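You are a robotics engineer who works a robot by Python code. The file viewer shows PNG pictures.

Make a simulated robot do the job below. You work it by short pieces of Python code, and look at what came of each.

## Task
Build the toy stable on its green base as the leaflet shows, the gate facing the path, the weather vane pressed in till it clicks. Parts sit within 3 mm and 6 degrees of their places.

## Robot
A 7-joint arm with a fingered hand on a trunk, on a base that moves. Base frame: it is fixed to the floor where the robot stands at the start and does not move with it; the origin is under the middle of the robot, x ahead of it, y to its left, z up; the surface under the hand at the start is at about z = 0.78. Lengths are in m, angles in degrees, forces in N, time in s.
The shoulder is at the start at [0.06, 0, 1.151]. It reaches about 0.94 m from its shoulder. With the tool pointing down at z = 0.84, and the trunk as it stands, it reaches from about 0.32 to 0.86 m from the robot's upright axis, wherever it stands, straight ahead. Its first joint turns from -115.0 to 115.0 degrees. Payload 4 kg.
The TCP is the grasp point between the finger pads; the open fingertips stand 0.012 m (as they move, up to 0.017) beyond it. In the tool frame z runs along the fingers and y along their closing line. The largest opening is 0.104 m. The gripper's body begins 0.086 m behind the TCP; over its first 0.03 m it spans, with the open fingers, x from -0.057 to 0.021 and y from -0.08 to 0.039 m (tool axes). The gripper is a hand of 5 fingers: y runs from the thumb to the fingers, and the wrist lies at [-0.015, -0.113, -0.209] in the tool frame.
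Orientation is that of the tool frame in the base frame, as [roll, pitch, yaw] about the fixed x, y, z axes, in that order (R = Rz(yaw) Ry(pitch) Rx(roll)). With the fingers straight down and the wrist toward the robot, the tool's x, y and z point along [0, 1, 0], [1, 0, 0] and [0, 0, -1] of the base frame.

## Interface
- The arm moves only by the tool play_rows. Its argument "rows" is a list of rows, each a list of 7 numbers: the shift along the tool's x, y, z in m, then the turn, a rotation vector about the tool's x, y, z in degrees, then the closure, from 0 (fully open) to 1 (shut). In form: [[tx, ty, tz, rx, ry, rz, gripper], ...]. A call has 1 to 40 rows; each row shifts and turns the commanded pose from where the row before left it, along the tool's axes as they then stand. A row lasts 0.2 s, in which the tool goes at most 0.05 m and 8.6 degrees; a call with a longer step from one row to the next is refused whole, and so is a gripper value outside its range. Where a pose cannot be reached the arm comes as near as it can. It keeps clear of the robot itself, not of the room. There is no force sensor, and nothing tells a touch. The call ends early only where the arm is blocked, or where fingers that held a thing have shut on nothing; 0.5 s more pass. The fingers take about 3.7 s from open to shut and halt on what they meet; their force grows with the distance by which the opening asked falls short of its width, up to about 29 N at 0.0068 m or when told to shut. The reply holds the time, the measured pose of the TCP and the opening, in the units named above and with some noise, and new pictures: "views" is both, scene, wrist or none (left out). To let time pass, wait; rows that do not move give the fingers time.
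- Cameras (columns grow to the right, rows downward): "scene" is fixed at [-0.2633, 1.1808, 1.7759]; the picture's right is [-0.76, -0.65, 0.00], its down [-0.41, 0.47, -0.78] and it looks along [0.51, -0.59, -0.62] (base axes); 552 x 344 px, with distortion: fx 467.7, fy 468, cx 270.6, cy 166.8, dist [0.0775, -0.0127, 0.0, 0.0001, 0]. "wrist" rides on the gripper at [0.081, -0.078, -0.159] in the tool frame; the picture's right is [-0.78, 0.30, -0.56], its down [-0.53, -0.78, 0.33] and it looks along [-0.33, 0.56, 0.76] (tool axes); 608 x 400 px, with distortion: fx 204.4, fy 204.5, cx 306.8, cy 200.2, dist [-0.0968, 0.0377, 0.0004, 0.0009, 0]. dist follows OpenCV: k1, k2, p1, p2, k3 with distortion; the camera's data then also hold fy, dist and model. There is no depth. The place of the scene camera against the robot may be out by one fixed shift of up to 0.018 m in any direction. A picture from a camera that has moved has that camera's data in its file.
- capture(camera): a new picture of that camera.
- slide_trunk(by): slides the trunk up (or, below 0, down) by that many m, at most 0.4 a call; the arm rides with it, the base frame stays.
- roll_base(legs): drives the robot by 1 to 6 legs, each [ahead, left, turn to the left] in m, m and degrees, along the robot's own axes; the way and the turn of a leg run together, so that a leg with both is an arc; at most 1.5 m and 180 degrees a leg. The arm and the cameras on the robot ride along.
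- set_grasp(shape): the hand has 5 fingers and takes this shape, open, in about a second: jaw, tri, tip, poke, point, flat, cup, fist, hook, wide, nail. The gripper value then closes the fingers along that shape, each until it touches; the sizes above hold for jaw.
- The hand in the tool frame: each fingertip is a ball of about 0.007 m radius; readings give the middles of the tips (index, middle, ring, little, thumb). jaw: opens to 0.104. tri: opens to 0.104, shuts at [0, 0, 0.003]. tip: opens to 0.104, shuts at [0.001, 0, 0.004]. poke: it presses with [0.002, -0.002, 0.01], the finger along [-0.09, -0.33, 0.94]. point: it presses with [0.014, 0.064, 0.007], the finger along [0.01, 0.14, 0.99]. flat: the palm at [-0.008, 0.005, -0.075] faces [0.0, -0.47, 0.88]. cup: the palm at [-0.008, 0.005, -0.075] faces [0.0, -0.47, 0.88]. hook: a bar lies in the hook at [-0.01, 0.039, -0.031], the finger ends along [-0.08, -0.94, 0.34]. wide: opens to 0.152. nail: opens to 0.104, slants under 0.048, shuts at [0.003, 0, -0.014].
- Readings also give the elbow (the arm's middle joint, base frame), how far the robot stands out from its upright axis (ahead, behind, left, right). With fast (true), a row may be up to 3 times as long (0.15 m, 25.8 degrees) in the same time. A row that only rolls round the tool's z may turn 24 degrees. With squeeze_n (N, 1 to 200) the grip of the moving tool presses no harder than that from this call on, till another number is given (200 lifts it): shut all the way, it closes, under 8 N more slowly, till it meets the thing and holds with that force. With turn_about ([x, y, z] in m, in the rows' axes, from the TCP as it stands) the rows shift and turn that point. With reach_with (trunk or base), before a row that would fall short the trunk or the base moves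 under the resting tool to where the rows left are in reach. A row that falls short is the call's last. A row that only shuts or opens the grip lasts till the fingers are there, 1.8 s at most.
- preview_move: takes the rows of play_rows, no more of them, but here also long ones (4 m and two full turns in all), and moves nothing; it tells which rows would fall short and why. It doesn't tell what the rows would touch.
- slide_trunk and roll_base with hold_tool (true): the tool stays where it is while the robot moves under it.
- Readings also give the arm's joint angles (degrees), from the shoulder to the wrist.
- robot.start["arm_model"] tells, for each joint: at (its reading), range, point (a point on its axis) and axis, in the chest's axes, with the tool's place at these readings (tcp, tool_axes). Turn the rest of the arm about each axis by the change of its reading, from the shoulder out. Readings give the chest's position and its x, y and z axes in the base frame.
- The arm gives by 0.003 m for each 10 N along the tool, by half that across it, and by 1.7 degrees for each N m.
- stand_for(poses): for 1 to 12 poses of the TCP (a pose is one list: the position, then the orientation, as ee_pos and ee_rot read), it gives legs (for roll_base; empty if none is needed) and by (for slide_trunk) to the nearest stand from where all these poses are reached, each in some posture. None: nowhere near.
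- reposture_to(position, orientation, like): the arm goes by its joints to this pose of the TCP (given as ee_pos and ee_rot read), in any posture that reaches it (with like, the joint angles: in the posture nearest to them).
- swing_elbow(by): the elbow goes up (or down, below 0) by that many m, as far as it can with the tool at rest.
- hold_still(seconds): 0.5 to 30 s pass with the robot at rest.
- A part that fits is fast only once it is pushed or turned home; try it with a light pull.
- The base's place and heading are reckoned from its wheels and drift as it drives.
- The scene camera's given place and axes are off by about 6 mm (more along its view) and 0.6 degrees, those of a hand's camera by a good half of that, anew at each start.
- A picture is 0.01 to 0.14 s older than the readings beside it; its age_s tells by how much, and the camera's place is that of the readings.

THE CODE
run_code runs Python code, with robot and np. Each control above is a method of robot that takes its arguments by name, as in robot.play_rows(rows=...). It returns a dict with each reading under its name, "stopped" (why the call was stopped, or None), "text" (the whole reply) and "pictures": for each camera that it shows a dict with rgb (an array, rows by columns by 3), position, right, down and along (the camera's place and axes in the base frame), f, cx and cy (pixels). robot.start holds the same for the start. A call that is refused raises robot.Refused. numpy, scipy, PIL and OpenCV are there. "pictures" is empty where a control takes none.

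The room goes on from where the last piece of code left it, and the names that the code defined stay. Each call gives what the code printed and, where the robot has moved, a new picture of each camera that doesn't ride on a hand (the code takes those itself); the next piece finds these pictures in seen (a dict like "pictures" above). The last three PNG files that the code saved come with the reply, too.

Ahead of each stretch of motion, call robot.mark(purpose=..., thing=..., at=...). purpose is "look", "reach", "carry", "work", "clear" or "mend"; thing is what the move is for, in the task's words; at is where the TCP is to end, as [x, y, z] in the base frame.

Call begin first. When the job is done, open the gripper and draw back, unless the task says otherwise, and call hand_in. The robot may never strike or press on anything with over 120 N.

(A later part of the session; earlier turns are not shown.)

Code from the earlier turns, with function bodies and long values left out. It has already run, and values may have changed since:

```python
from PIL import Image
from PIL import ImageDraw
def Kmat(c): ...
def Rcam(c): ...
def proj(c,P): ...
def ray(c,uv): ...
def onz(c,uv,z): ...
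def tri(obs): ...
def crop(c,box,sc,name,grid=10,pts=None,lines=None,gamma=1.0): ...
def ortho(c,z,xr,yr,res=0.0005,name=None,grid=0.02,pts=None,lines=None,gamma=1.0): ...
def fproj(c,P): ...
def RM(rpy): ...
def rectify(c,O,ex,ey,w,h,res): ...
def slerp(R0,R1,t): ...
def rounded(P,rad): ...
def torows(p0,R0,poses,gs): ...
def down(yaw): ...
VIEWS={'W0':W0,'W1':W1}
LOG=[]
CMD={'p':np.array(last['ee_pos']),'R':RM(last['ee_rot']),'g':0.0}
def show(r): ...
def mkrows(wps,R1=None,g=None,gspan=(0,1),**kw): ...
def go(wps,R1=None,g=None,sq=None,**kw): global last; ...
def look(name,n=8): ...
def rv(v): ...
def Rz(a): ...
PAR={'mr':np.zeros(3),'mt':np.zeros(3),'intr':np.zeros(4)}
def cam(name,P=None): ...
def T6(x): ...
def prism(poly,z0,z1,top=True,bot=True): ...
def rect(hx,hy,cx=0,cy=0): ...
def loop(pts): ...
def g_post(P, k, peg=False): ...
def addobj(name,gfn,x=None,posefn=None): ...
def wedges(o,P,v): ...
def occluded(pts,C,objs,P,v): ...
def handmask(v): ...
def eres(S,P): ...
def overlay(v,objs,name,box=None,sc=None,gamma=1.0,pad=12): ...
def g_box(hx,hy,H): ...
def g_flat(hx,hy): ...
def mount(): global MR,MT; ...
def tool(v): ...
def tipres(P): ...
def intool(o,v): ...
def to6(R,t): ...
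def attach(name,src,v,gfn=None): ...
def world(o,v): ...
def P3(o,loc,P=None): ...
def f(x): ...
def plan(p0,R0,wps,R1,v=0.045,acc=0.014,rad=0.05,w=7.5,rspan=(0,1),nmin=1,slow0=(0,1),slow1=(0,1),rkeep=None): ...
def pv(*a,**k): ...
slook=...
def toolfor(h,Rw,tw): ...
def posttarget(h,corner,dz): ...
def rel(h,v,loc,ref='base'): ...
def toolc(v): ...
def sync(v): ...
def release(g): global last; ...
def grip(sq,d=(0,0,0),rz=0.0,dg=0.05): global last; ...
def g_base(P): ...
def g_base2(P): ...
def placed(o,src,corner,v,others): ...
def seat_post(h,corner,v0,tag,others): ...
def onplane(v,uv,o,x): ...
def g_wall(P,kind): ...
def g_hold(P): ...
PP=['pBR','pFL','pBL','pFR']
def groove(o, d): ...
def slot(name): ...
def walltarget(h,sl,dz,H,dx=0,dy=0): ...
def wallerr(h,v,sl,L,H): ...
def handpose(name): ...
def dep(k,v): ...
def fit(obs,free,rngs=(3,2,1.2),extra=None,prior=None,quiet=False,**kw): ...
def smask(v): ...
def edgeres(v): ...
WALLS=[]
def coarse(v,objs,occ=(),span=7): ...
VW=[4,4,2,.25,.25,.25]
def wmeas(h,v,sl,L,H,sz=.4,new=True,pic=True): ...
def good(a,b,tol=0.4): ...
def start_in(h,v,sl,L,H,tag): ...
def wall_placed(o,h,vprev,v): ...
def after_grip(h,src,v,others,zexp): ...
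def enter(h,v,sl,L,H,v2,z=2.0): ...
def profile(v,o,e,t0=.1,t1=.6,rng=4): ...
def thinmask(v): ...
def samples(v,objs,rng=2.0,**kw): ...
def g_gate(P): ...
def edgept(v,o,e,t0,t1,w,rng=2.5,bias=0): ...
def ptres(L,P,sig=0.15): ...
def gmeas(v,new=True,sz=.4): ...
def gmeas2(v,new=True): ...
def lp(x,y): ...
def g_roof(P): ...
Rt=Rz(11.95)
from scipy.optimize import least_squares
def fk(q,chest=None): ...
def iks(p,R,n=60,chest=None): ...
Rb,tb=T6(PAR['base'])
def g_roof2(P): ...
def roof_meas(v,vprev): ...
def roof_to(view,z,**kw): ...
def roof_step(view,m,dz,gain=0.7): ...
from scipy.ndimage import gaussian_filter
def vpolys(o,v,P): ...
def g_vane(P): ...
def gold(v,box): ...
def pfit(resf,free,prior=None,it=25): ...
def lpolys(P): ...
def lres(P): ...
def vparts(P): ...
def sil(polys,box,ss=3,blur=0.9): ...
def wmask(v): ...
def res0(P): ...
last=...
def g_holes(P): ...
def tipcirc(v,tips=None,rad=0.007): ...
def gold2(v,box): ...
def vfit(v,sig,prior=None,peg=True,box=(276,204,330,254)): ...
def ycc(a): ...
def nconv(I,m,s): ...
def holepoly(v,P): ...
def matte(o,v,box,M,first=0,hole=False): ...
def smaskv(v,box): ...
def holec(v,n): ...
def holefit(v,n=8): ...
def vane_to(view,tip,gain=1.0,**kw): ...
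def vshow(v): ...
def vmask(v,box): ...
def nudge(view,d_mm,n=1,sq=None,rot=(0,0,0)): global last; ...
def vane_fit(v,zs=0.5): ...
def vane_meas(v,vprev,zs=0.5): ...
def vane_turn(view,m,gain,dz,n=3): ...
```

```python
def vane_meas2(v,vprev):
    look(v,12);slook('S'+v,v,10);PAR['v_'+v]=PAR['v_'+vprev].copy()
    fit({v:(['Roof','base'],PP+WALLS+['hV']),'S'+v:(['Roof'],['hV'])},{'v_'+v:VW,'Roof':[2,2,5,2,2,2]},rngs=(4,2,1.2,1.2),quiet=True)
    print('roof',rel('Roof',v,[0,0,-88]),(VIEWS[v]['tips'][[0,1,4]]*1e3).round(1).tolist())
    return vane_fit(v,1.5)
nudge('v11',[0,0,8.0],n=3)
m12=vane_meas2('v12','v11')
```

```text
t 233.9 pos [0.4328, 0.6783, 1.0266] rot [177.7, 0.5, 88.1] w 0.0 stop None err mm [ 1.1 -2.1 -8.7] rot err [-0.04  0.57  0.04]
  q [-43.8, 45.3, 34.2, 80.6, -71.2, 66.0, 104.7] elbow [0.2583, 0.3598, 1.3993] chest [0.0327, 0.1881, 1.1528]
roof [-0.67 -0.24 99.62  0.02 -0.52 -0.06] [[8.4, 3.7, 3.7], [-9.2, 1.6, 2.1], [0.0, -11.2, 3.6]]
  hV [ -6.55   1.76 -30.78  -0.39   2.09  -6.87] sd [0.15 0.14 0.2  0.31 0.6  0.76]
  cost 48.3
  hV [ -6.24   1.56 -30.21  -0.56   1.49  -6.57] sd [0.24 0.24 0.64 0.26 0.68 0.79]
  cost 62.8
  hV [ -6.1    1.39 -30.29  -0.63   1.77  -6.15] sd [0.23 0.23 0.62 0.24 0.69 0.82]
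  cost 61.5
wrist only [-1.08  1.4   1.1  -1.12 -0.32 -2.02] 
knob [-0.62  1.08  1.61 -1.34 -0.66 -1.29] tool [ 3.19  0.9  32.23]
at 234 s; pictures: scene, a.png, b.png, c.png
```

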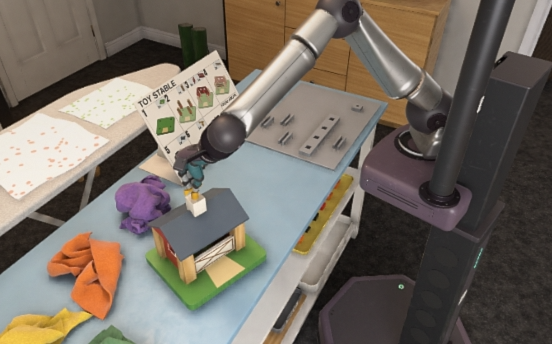

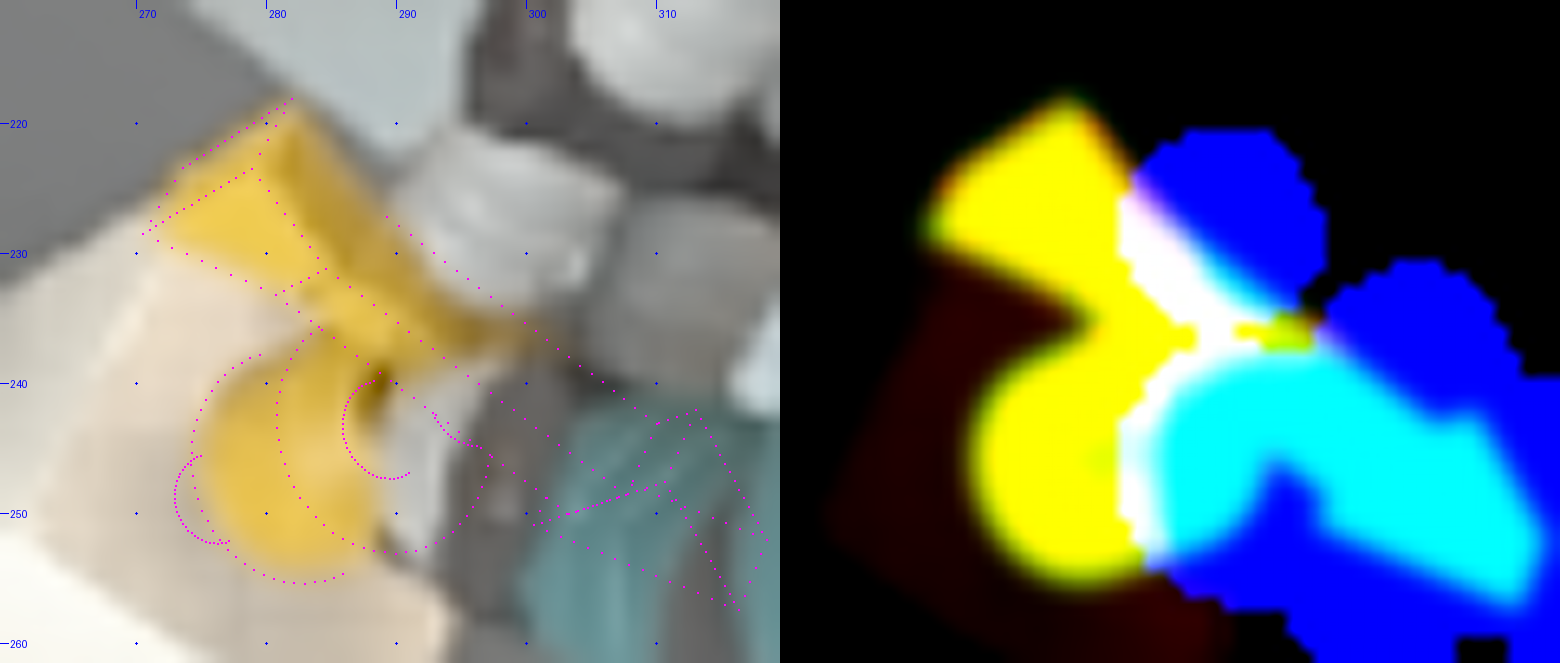

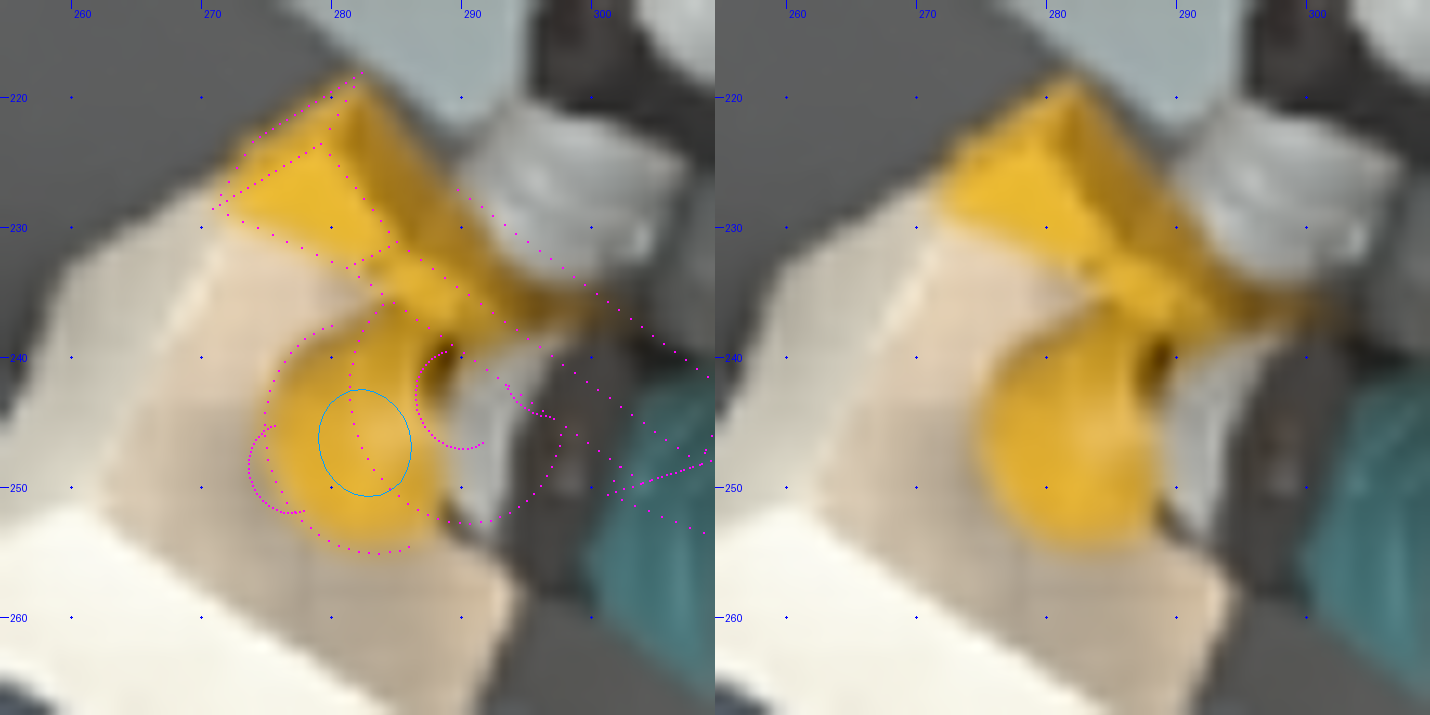

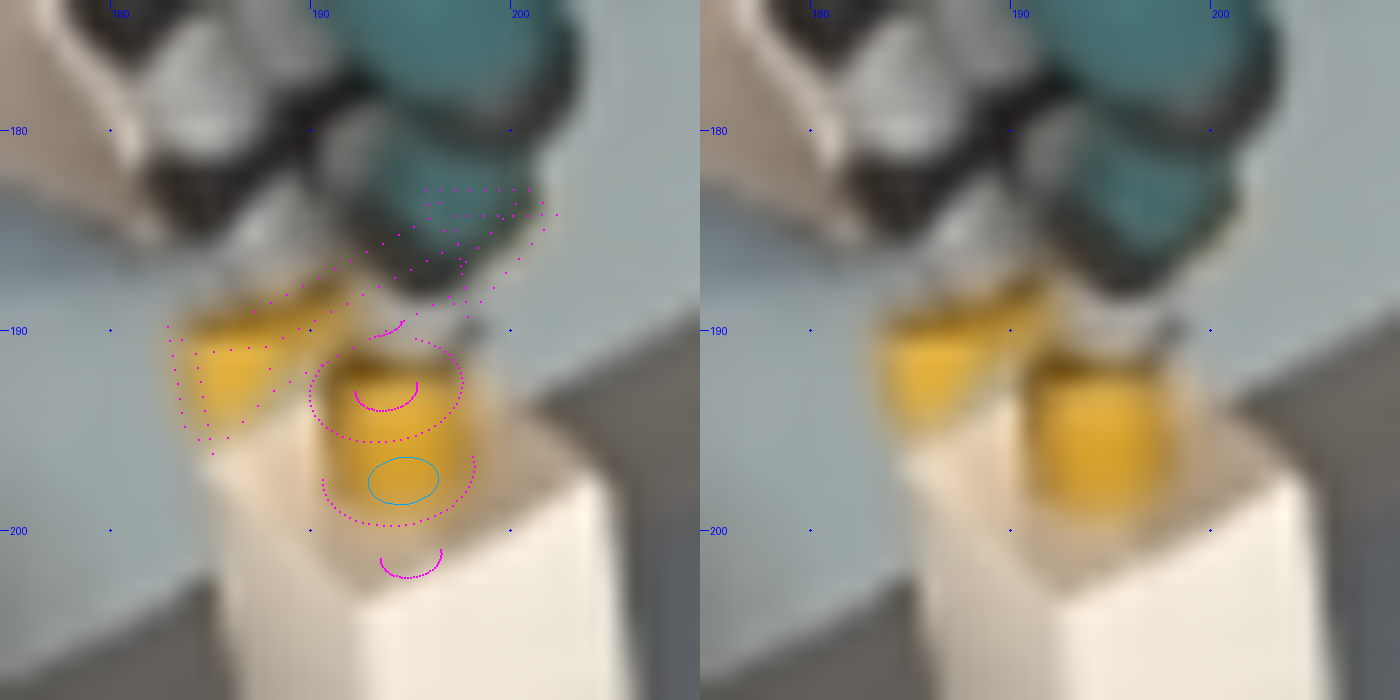

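```python
nudge('v12',[0,0,6.5],n=3)
m13=vane_meas2('v13','v12')
```

```text
t 234.9 pos [0.433, 0.6773, 1.0303] rot [177.7, 0.6, 88.1] w 0.0 stop None err mm [ 2.1 -3.2 -4.1] rot err [0.2  0.53 0.04]
  q [-43.8, 44.8, 34.2, 80.7, -70.9, 66.2, 104.4] elbow [0.2582, 0.3572, 1.4003] chest [0.0326, 0.1895, 1.1514]
roof [ -2.2    0.17 101.14   0.35  -0.07   0.05] [[8.4, 3.7, 3.7], [-8.7, 3.1, 4.1], [0.0, -11.2, 3.6]]
  hV [ -7.07   2.92 -30.27   0.62   1.58  -6.99] sd [0.15 0.15 0.2  0.32 0.68 0.85]
  cost 44.1
  hV [ -6.71   2.53 -30.12   0.35   1.39  -6.74] sd [0.23 0.24 0.61 0.25 0.75 0.89]
  cost 58.9
  hV [ -6.67   2.47 -29.82   0.26   1.71  -6.04] sd [0.22 0.23 0.6  0.24 0.69 0.79]
  cost 55.3
wrist only [-1.45  1.89  2.48 -0.43 -1.21 -2.14] 
knob [-1.04  1.48  2.95 -0.79 -1.12 -1.2 ] tool [ 2.61  0.18 34.68]
at 235 s; pictures: scene, a.png, b.png, c.png
```

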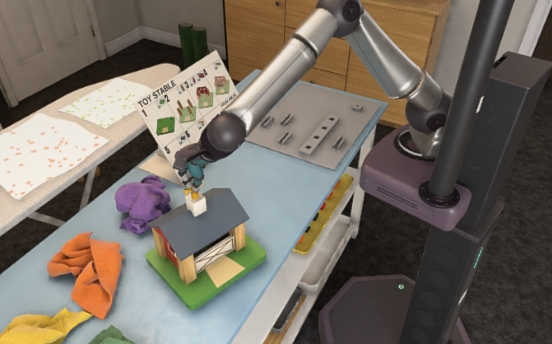

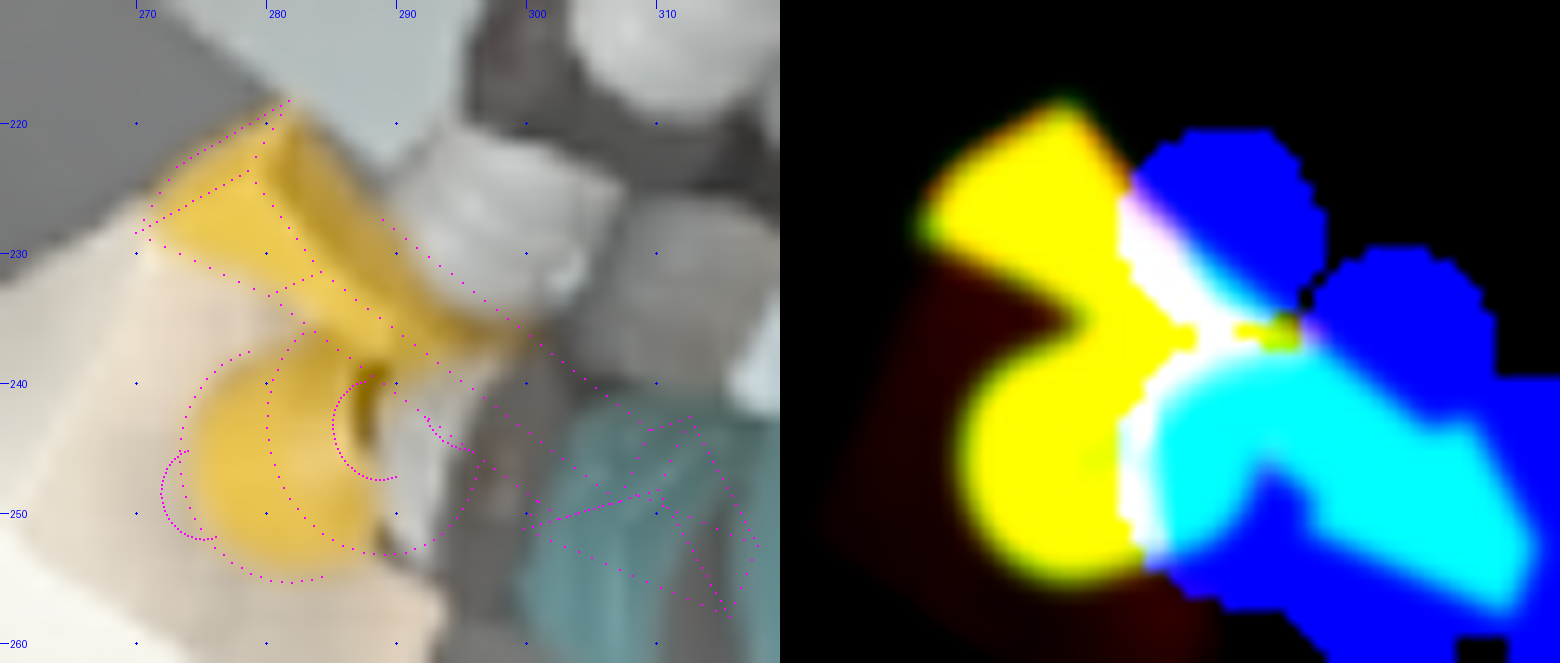

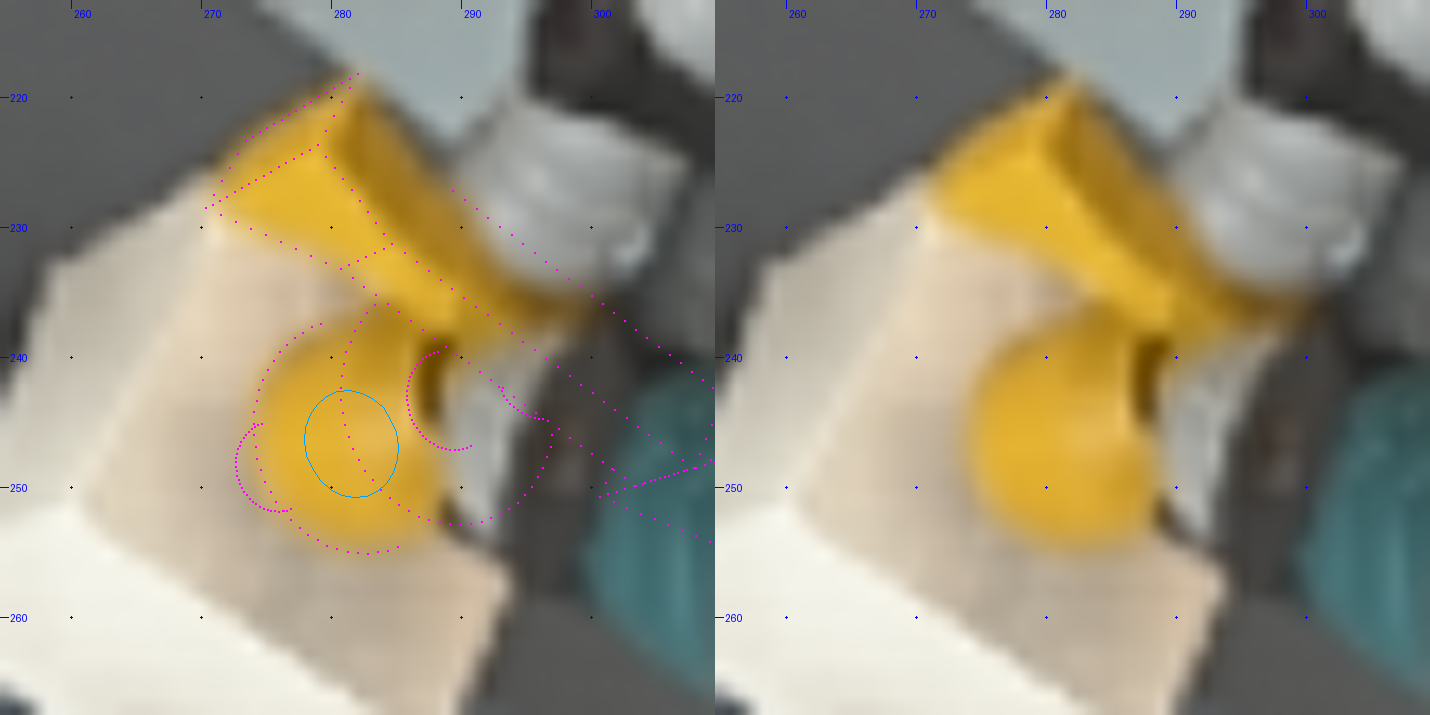

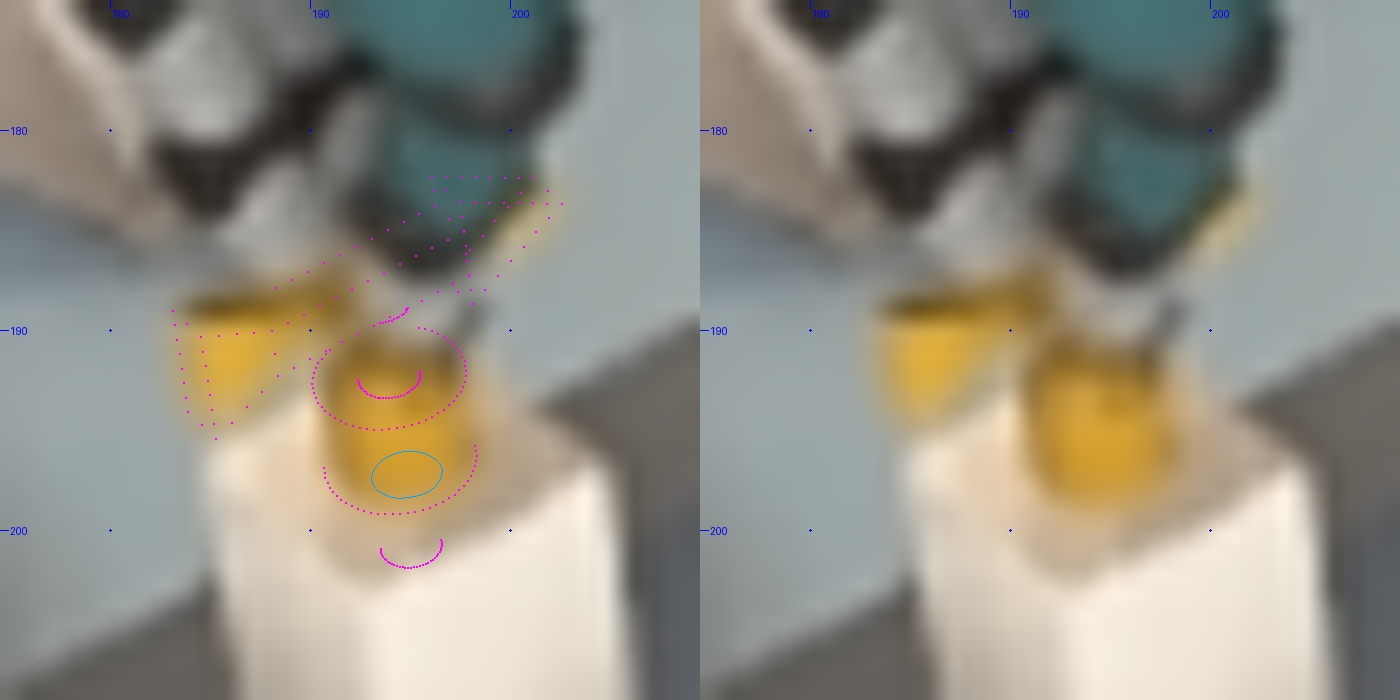

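```python
from scipy.ndimage import map_coordinates
def shift(va,vb,box,ch):
    x0,y0,x1,y1=box;X,Y=np.meshgrid(np.arange(x0,x1),np.arange(y0,y1));A=gaussian_filter(ycc(VIEWS[va]['rgb'].astype(float))[...,ch],0.7);B=gaussian_filter(ycc(VIEWS[vb]['rgb'].astype(float))[...,ch],0.7)
    s=least_squares(lambda q:(q[2]*map_coordinates(B,[Y+q[1],X+q[0]],order=3)+q[3]-A[Y,X]).ravel(),[0.01,0.01,1,0],diff_step=None);return s.x[:2].round(2)
for v in('v9','v10','v12','v13'):
    print(v,'knob',shift('v11',v,(271,242,284,258),1),'cupola R',shift('v11',v,(281,261,296,281),0),'cupola L',shift('v11',v,(252,227,268,242),0))
for v in('Sv10','Sv12','Sv13'):
    print(v,'knob',shift('Sv11',v,(189,196,200,202),1),'cupola',shift('Sv11',v,(184,206,210,220),0),'eave R',shift('Sv11',v,(240,208,254,219),0),'eave L',shift('Sv11',v,(222,183,238,195),0))
def roofpose(v):
    addobj('tmpR',g_roof2,PAR['Roof'].copy())
    fit({v:(['tmpR','base'],PP+WALLS+['hV']),'S'+v:(['tmpR'],['hV'])},{'v_'+v:VW,'tmpR':[2,2,5,2,2,2]},rngs=(3,2,1.2,1.2),quiet=True);return rel('tmpR',v,[0,0,-88]),rel('tmpR',v,[0,0,0])[:3]
for v in('v9','v11','v12','v13'):print(v,*roofpose(v))
overlay('v13',['Roof','base'],'a.png',gamma=.8)
```

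```text
v9 knob [-0.91 -0.14] cupola R [-1.32 -0.27] cupola L [-0.95 -0.18]
v10 knob [-0.3  0.1] cupola R [-0.46 -0.08] cupola L [-0.33  0.12]
v12 knob [-0.79  0.05] cupola R [-0.63 -0.13] cupola L [-0.43 -0.37]
v13 knob [-1.72 -0.18] cupola R [-1.55 -0.31] cupola L [-1.46 -0.31]
Sv10 knob [-0.01 -0.03] cupola [-0.05  0.02] eave R [0.04 0.03] eave L [ 0.   -0.01]
Sv12 knob [0.02 0.03] cupola [0.18 0.06] eave R [0.03 0.04] eave L [ 0.01 -0.01]
Sv13 knob [ 0.02 -0.4 ] cupola [ 0.03 -0.23] eave R [ 0.22 -0.14] eave L [ 0.29 -0.  ]
v9 [-0.65 -0.32 99.52 -0.02 -0.57 -0.1 ] [ -1.52  -0.29 187.51]
v11 [-0.75 -0.3  99.52  0.01 -0.66 -0.06] [ -1.76  -0.32 187.52]
v12 [-0.79 -0.25 99.72  0.02 -0.6  -0.05] [ -1.72  -0.28 187.71]
v13 [ -2.23   0.17 101.19   0.36  -0.09   0.05] [ -2.36  -0.37 189.19]
at 235 s; pictures: a.png
```

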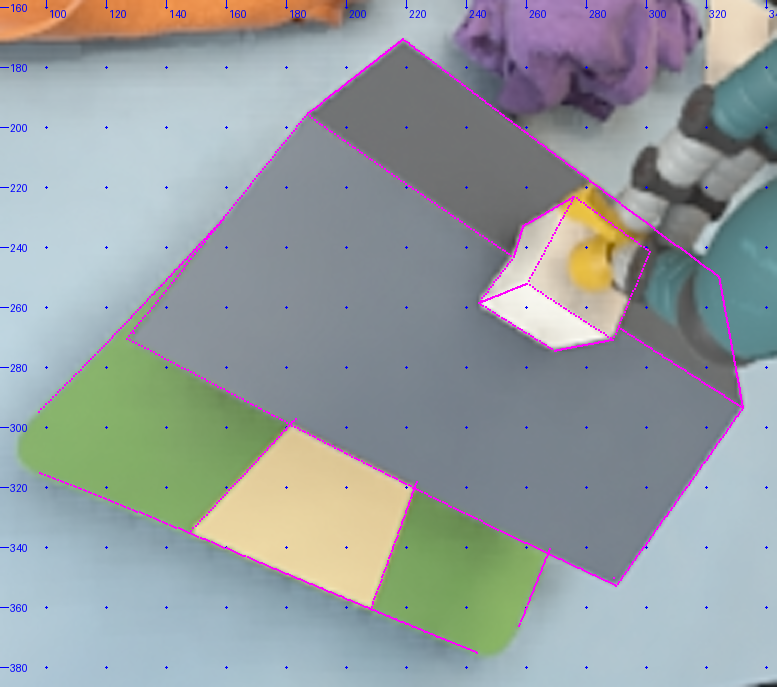

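```python
def orth(v,C,Rm,half=26,res=0.1):
    g=np.arange(-half,half+1e-6,res);A,B=np.meshgrid(g,g)  # right = -y, down = -x
    Pw=C+(np.stack([-B,-A,0*A],-1)*1e-3)@Rm.T;uv=fproj(cam(v),Pw.reshape(-1,3)).reshape(*A.shape,2)
    return np.dstack([map_coordinates(VIEWS[v]['rgb'][...,k].astype(float),[uv[...,1],uv[...,0]],order=3) for k in range(3)])
Ch=P3('vane',[0,0,0]);pr11=roofpose('v11');Cc=P3('tmpR',[0,0,0]);roofpose('v2');Cc2=P3('tmpR',[0,0,0])
ims=[orth('vl',Ch,Rt),orth('vg2',Ch,Rt),orth('v2',Cc2,Rb),orth('v11',Cc,Rb)];out=[]
for a in ims:
    im=Image.fromarray(np.clip(a*(235/np.percentile(a,99)),0,255).astype(np.uint8));d=ImageDraw.Draw(im)
    for rr in(45,90):d.ellipse([260-rr,260-rr,260+rr,260+rr],outline=(255,0,255))
    d.rectangle([80,80,440,440],outline=(0,120,255));out.append(np.array(im))
Image.fromarray(np.vstack([np.hstack(out[:2]),np.hstack(out[2:])])).save('a.png')
def radial(a,ch,angs,r0,r1):
    Yc=ycc(a)[...,ch];o=[]
    for an in angs:
        rr=np.arange(r0,r1,0.1);pr=np.mean([map_coordinates(Yc,[260+rr*10*np.sin(np.radians(an+e)),260+rr*10*np.cos(np.radians(an+e))],order=1) for e in range(-10,11,2)],0)
        mid=(pr[:5].mean()+pr[-5:].mean())/2;o.append(rr[np.argmin(np.abs(pr-mid))])
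    return np.round(o,1)
print('holder hole',radial(ims[0],0,[45,90,135,180,225,315],2,8));print('holder knob',radial(ims[1],1,[90,135,180],6,12.5))
print('cupola hole',radial(ims[2],0,[45,90,135,180,225],2,8));print('cupola knob',radial(ims[3],1,[90,135,180],6,12.5))
```

```text
holder hole [4.3 4.9 5.4 5.3 4.8 3.7]
holder knob [8.9 8.8 8.6]
cupola hole [4.2 4.6 4.8 4.5 4.1]
cupola knob [8.7 9.2 9.2]
at 235 s; pictures: a.png
```

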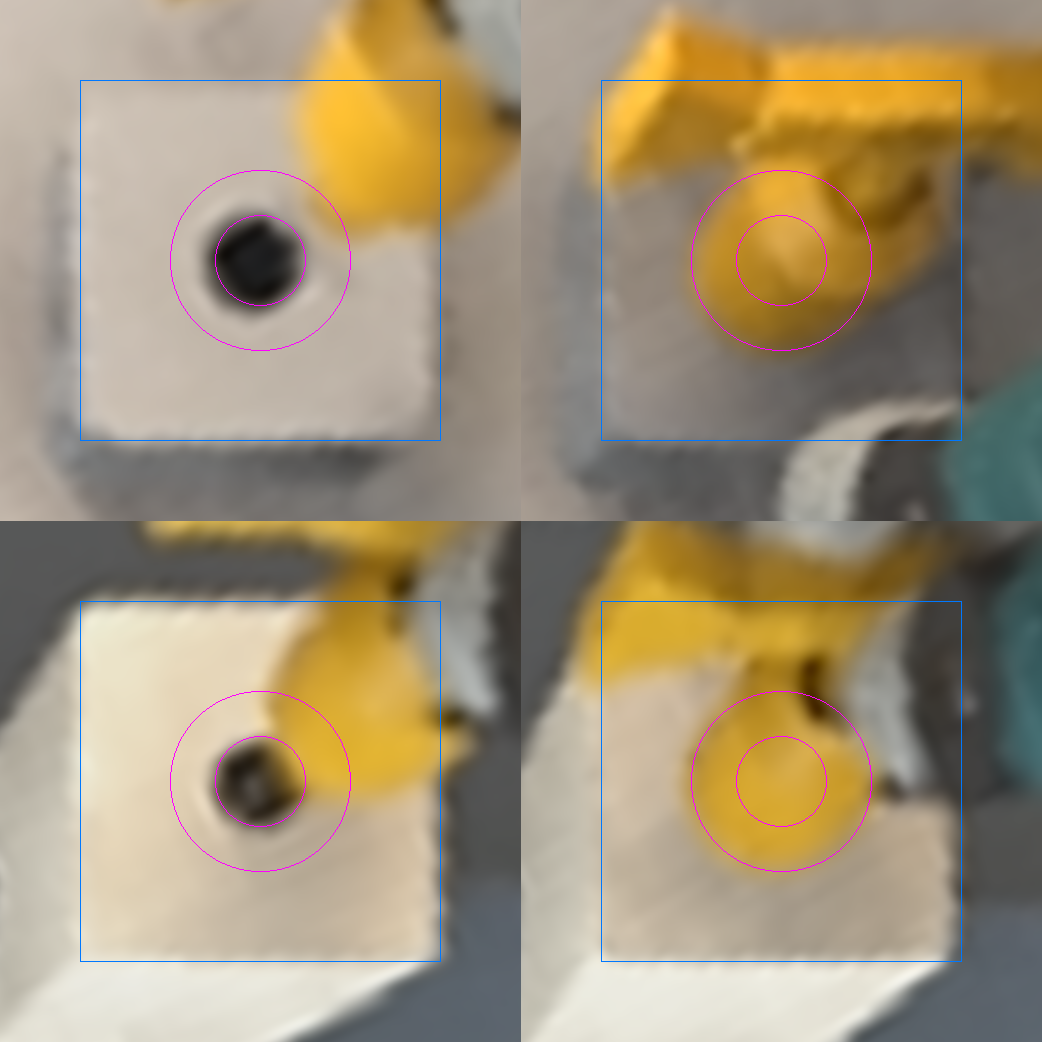

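```python
sync('v13');M_=CMD['R'].T@Rb
rows=[[*map(float,M_@np.array(d_)*1e-3),0,0,0,1.0] for d_ in([1.6,0.1,0],[0,0,-1.2],[0,0,-2.0],[0,0,-2.5])]
r=robot.play_rows(rows=rows);last=r;LOG.append((dict(CMD),r));show(r)
m14=vane_meas2('v14','v13')
print('knob',shift('v11','v14',(271,242,284,258),1),'cupola R',shift('v11','v14',(281,261,296,281),0),'cupola L',shift('v11','v14',(252,227,268,242),0))
v='Sv14';print('knob',shift('Sv11',v,(189,196,200,202),1),'cupola',shift('Sv11',v,(184,206,210,220),0),'eave R',shift('Sv11',v,(240,208,254,219),0),'eave L',shift('Sv11',v,(222,183,238,195),0))
```

```text
t 235.9 pos [0.4339, 0.6776, 1.0286] rot [177.6, 0.4, 88.0] w 0.0 stop None err mm [ 3.8 -2.3 -1.8] rot err [ 0.42  0.45 -0.13]
  q [-43.8, 45.1, 34.0, 80.7, -71.1, 65.8, 104.7] elbow [0.2593, 0.3575, 1.3981] chest [0.0321, 0.1891, 1.1516]
roof [-0.21 -0.28 99.45  0.04 -0.59 -0.1 ] [[8.4, 3.7, 3.7], [-8.8, 2.0, 4.4], [0.0, -11.2, 3.6]]
  hV [ -7.3    2.79 -29.78   0.34   2.37  -6.84] sd [0.15 0.14 0.2  0.32 0.76 0.97]
  cost 52.7
  hV [ -7.01   2.42 -29.39  -0.02   2.13  -6.55] sd [0.24 0.25 0.65 0.25 0.73 0.87]
  cost 63.3
  hV [ -6.82   2.31 -29.4   -0.05   1.81  -6.71] sd [0.24 0.25 0.65 0.26 0.71 0.81]
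  cost 65.8
wrist only [-1.5   1.92  2.52 -0.35  0.01 -1.83] 
knob [-1.    1.49  2.93 -0.68 -0.58 -1.71] tool [ 3.93  0.35 32.54]
knob [-1.45 -0.04] cupola R [-1.32 -0.01] cupola L [-0.99 -0.11]
knob [-0.05 -0.24] cupola [-0.2  -0.11] eave R [-0.12 -0.07] eave L [ 0.   -0.02]
at 236 s; pictures: scene, a.png, b.png, c.png
```

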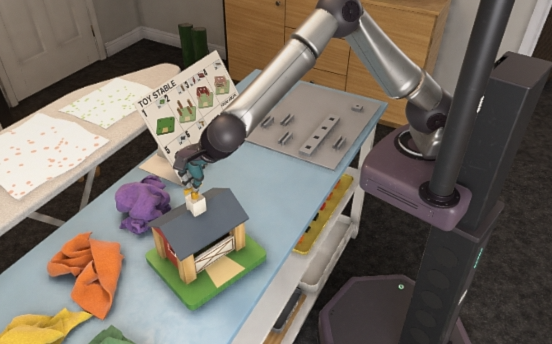

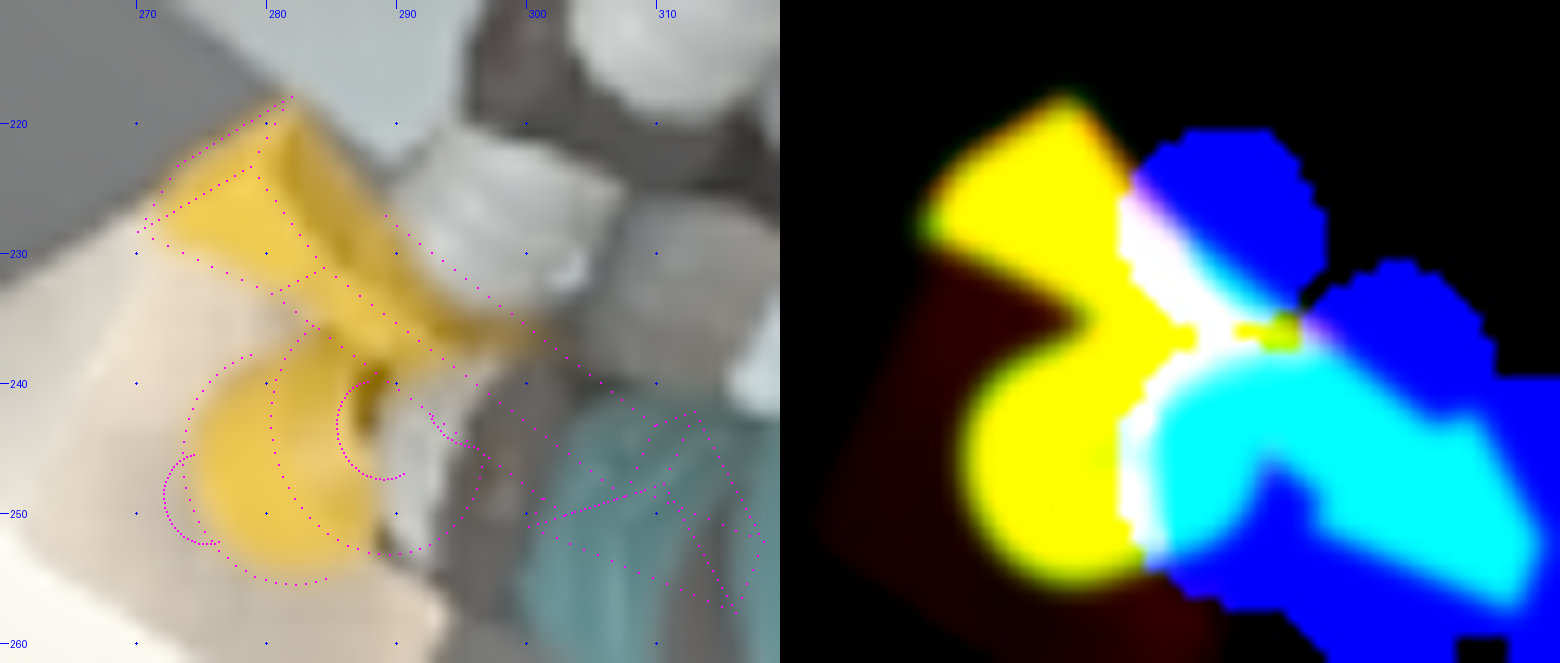

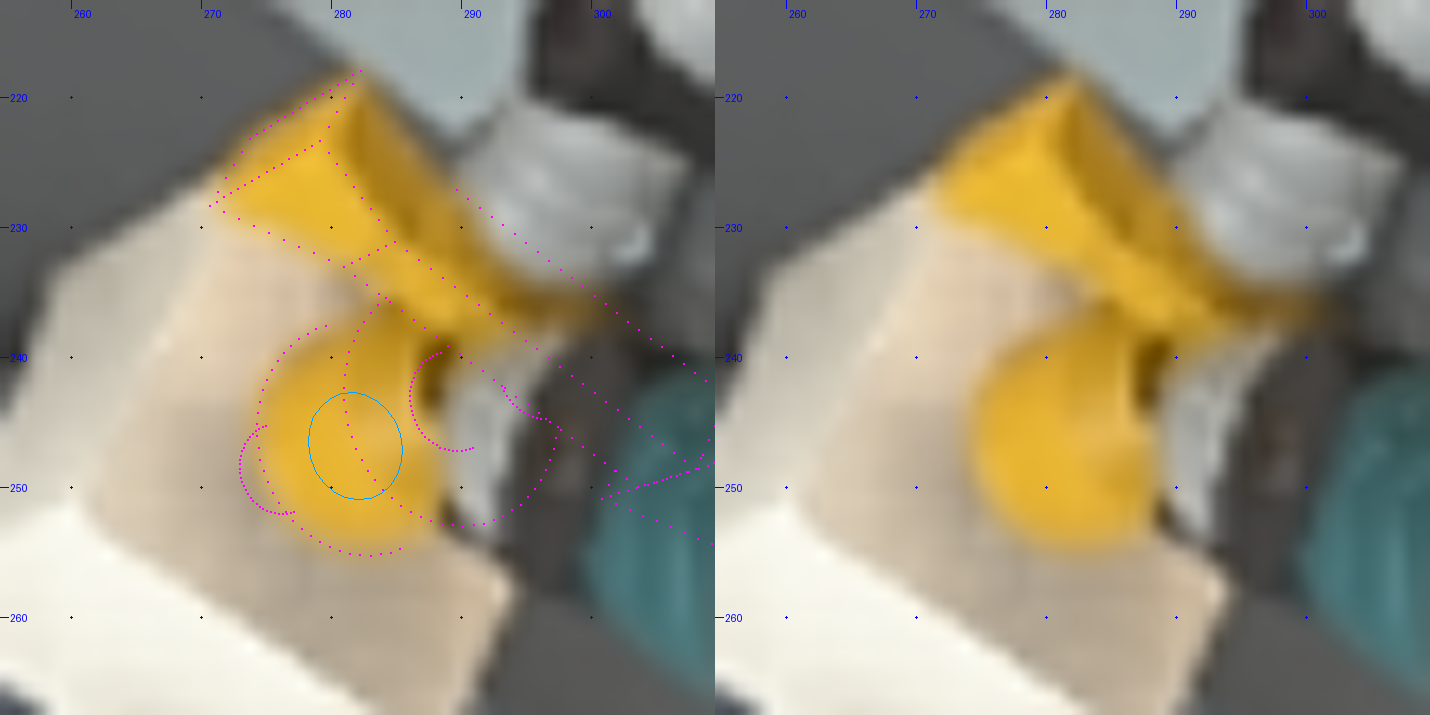

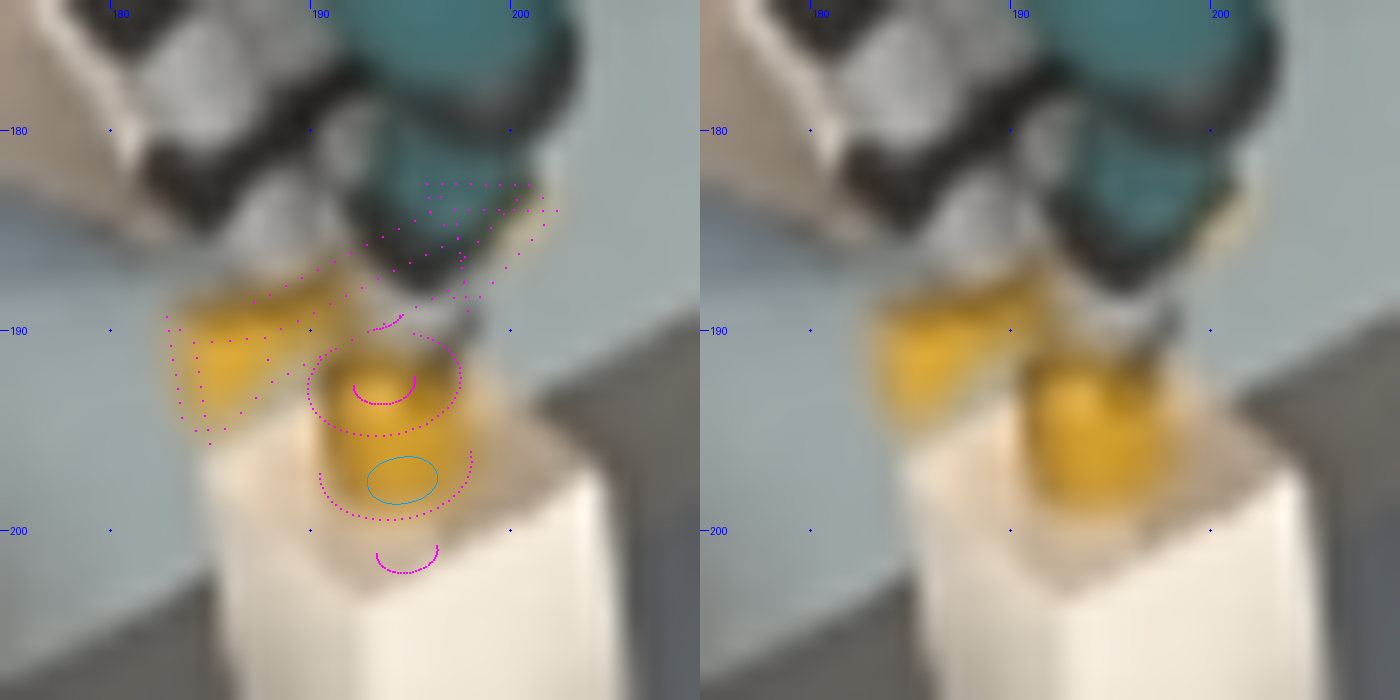

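```python
sync('v14')
pend=np.array([0.36,0.55,1.14])
robot.mark(purpose='clear',thing='weather vane',at=pend.tolist())
release(0.55)
look('r10',12);slook('Sr10','r10',10);PAR['v_r10']=PAR['v_v14'].copy()
addobj('Vane',g_vane,np.r_[PAR['Roof'][:3],0,0,PAR['Roof'][5]])
fit({'r10':(['Roof','base'],PP+WALLS+['Vane']),'Sr10':(['Roof'],['Vane'])},{'v_r10':VW,'Roof':[2,2,5,2,2,2]},rngs=(4,2,1.2,1.2),quiet=True)
print('roof',rel('Roof','r10',[0,0,-88]))
bx=(260,210,328,264);PAR['Vane']=np.r_[PAR['Roof'][:3],0,0,PAR['Roof'][5]];pr=PAR['Vane'].copy()
for it in range(3):
    f_=matte('Vane','r10',bx,vmask('r10',bx),1);pfit(f_,{'Vane':[.3,.3,3,3,3,10]},prior={'Vane':pr},it=10)
print('vane',rel('Vane','r10',[0,0,0],'Roof'))
overlay('r10',['Vane','Roof'],'a.png',box=(240,205,335,285))
overlay('Sr10',['Vane','Roof'],'b.png',box=(172,168,218,222))
```

```text
t 237.6 pos [0.4349, 0.6772, 1.0254] rot [177.8, 0.5, 87.9] w 0.0474 stop None err mm [ 3.4 -2.7 -2.8] rot err [ 0.23  0.71 -0.26]
  q [-43.8, 45.2, 33.9, 80.8, -71.1, 65.7, 104.8] elbow [0.258, 0.3591, 1.3977] chest [0.0324, 0.1894, 1.1515]
roof [-0.14 -0.41 99.58  0.02 -0.6  -0.16]
  Vane [427.29 680.44 995.81  -0.98   0.16  -7.45] sd [0.15 0.17 0.39 0.2  0.26 0.18]
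  cost 110.8
  Vane [427.32 680.5  995.68  -1.16   0.45  -7.48] sd [0.15 0.18 0.39 0.21 0.27 0.18]
  cost 114.4
  Vane [427.34 680.52 995.66  -1.21   0.5   -7.48] sd [0.14 0.17 0.37 0.23 0.25 0.19]
  cost 116.4
vane [ 0.13  0.26  0.03 -1.28  0.95 -0.57]
at 238 s; pictures: scene, a.png, b.png
```

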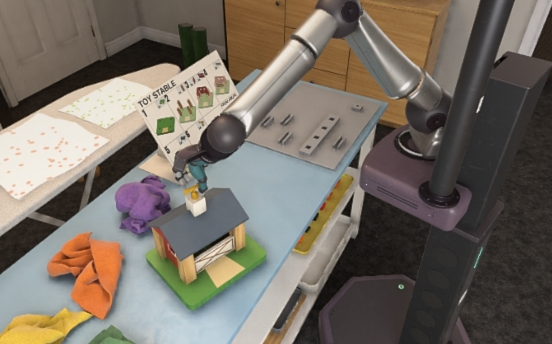

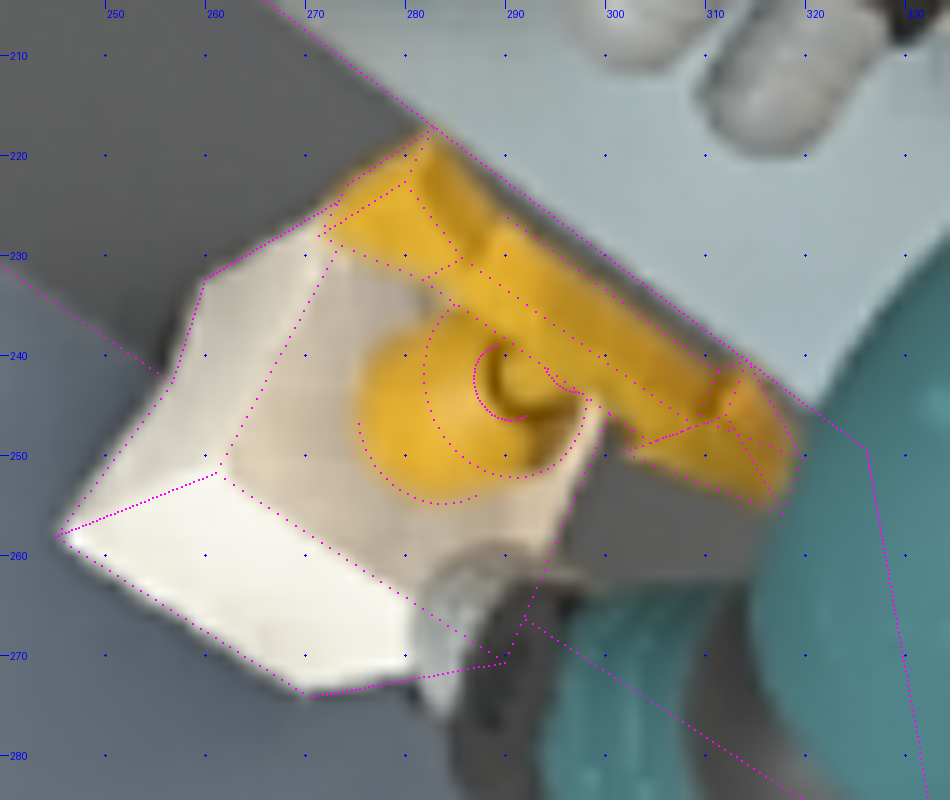

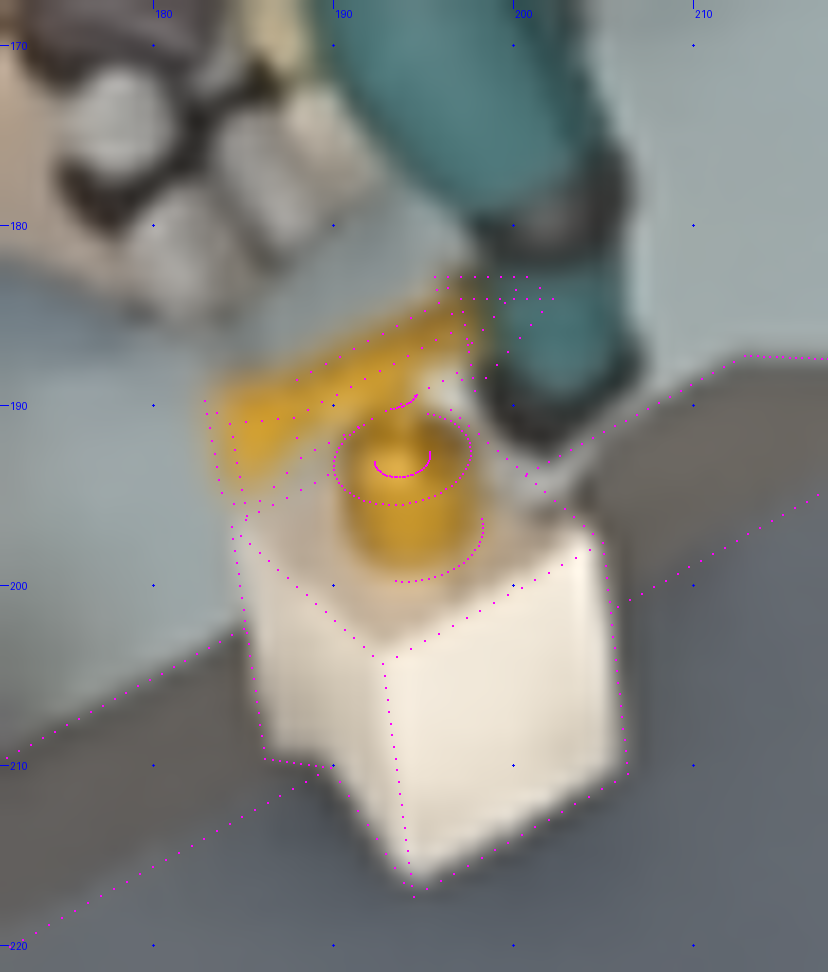

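```python
sync('r10');p0=CMD['p'].copy()
wps=[p0+[0,0,0.085],pend];kw=dict(rad=0.035,slow0=(0.02,0.016),gspan=(0.2,1))
if pv(wps,None,0.2,**kw):
    go(wps,None,0.2,**kw)
    look('end',10);slook('Send','end',10)
    allo=['Roof','base']+PP+WALLS
    fit({'end':(['Roof','base'],PP+WALLS+['Vane']),'Send':(['Roof'],['Vane'])},{'v_end':VW,'Roof':[2,2,5,2,2,2]},rngs=(4,2,1.2,1.2))
    print('roof',rel('Roof','end',[0,0,-88]))
    for nm,bx in(('base front',(175,292,215,314)),('base right',(250,240,272,268)),('gate',(198,245,228,262)),('post FL',(176,268,200,288)),('post FR',(230,232,250,254))):print(nm,shift('Svl','Send',bx,0))
    crop(cam('Send'),(135,165,275,315),7,'a.png',grid=0)
    crop(cam('end'),(0,0,608,400),2,'b.png',grid=0)
    Image.fromarray(np.vstack([np.array(crop(VIEWS[v],(0,0,552,344),2,'c.png',grid=0)) for v in('S0','Send')])).save('c.png')
```

```text
9 rows: every row is in reach

t 239.9 pos [0.3644, 0.5484, 1.1389] rot [177.6, 0.4, 88.0] w 0.0817 stop None err mm [ 4.4 -1.6 -1.1] rot err [ 0.34  0.41 -0.1 ]
  q [-30.4, 13.4, 41.9, 105.0, -54.2, 63.8, 97.6] elbow [0.1499, 0.2271, 1.4887] chest [0.0321, 0.1895, 1.1527]
end n439 mad0.19 | Send n179 mad0.46
  v_end [-4.73 -0.62  0.2   0.08 -0.5  -0.17] sd [1.21 1.26 0.64 0.14 0.16 0.14]
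  Roof [427.97 680.47 995.6   -0.08  -0.53  -7.02] sd [0.49 0.44 0.44 0.17 0.16 0.17]
roof [ 0.53 -0.19 99.54 -0.02 -0.54 -0.27]
base front [-0.04  0.  ]
base right [0.02 0.06]
gate [-0.01 -0.02]
post FL [0.13 0.07]
post FR [ 0.01 -0.01]
at 240 s; pictures: scene, a.png, b.png, c.png
```

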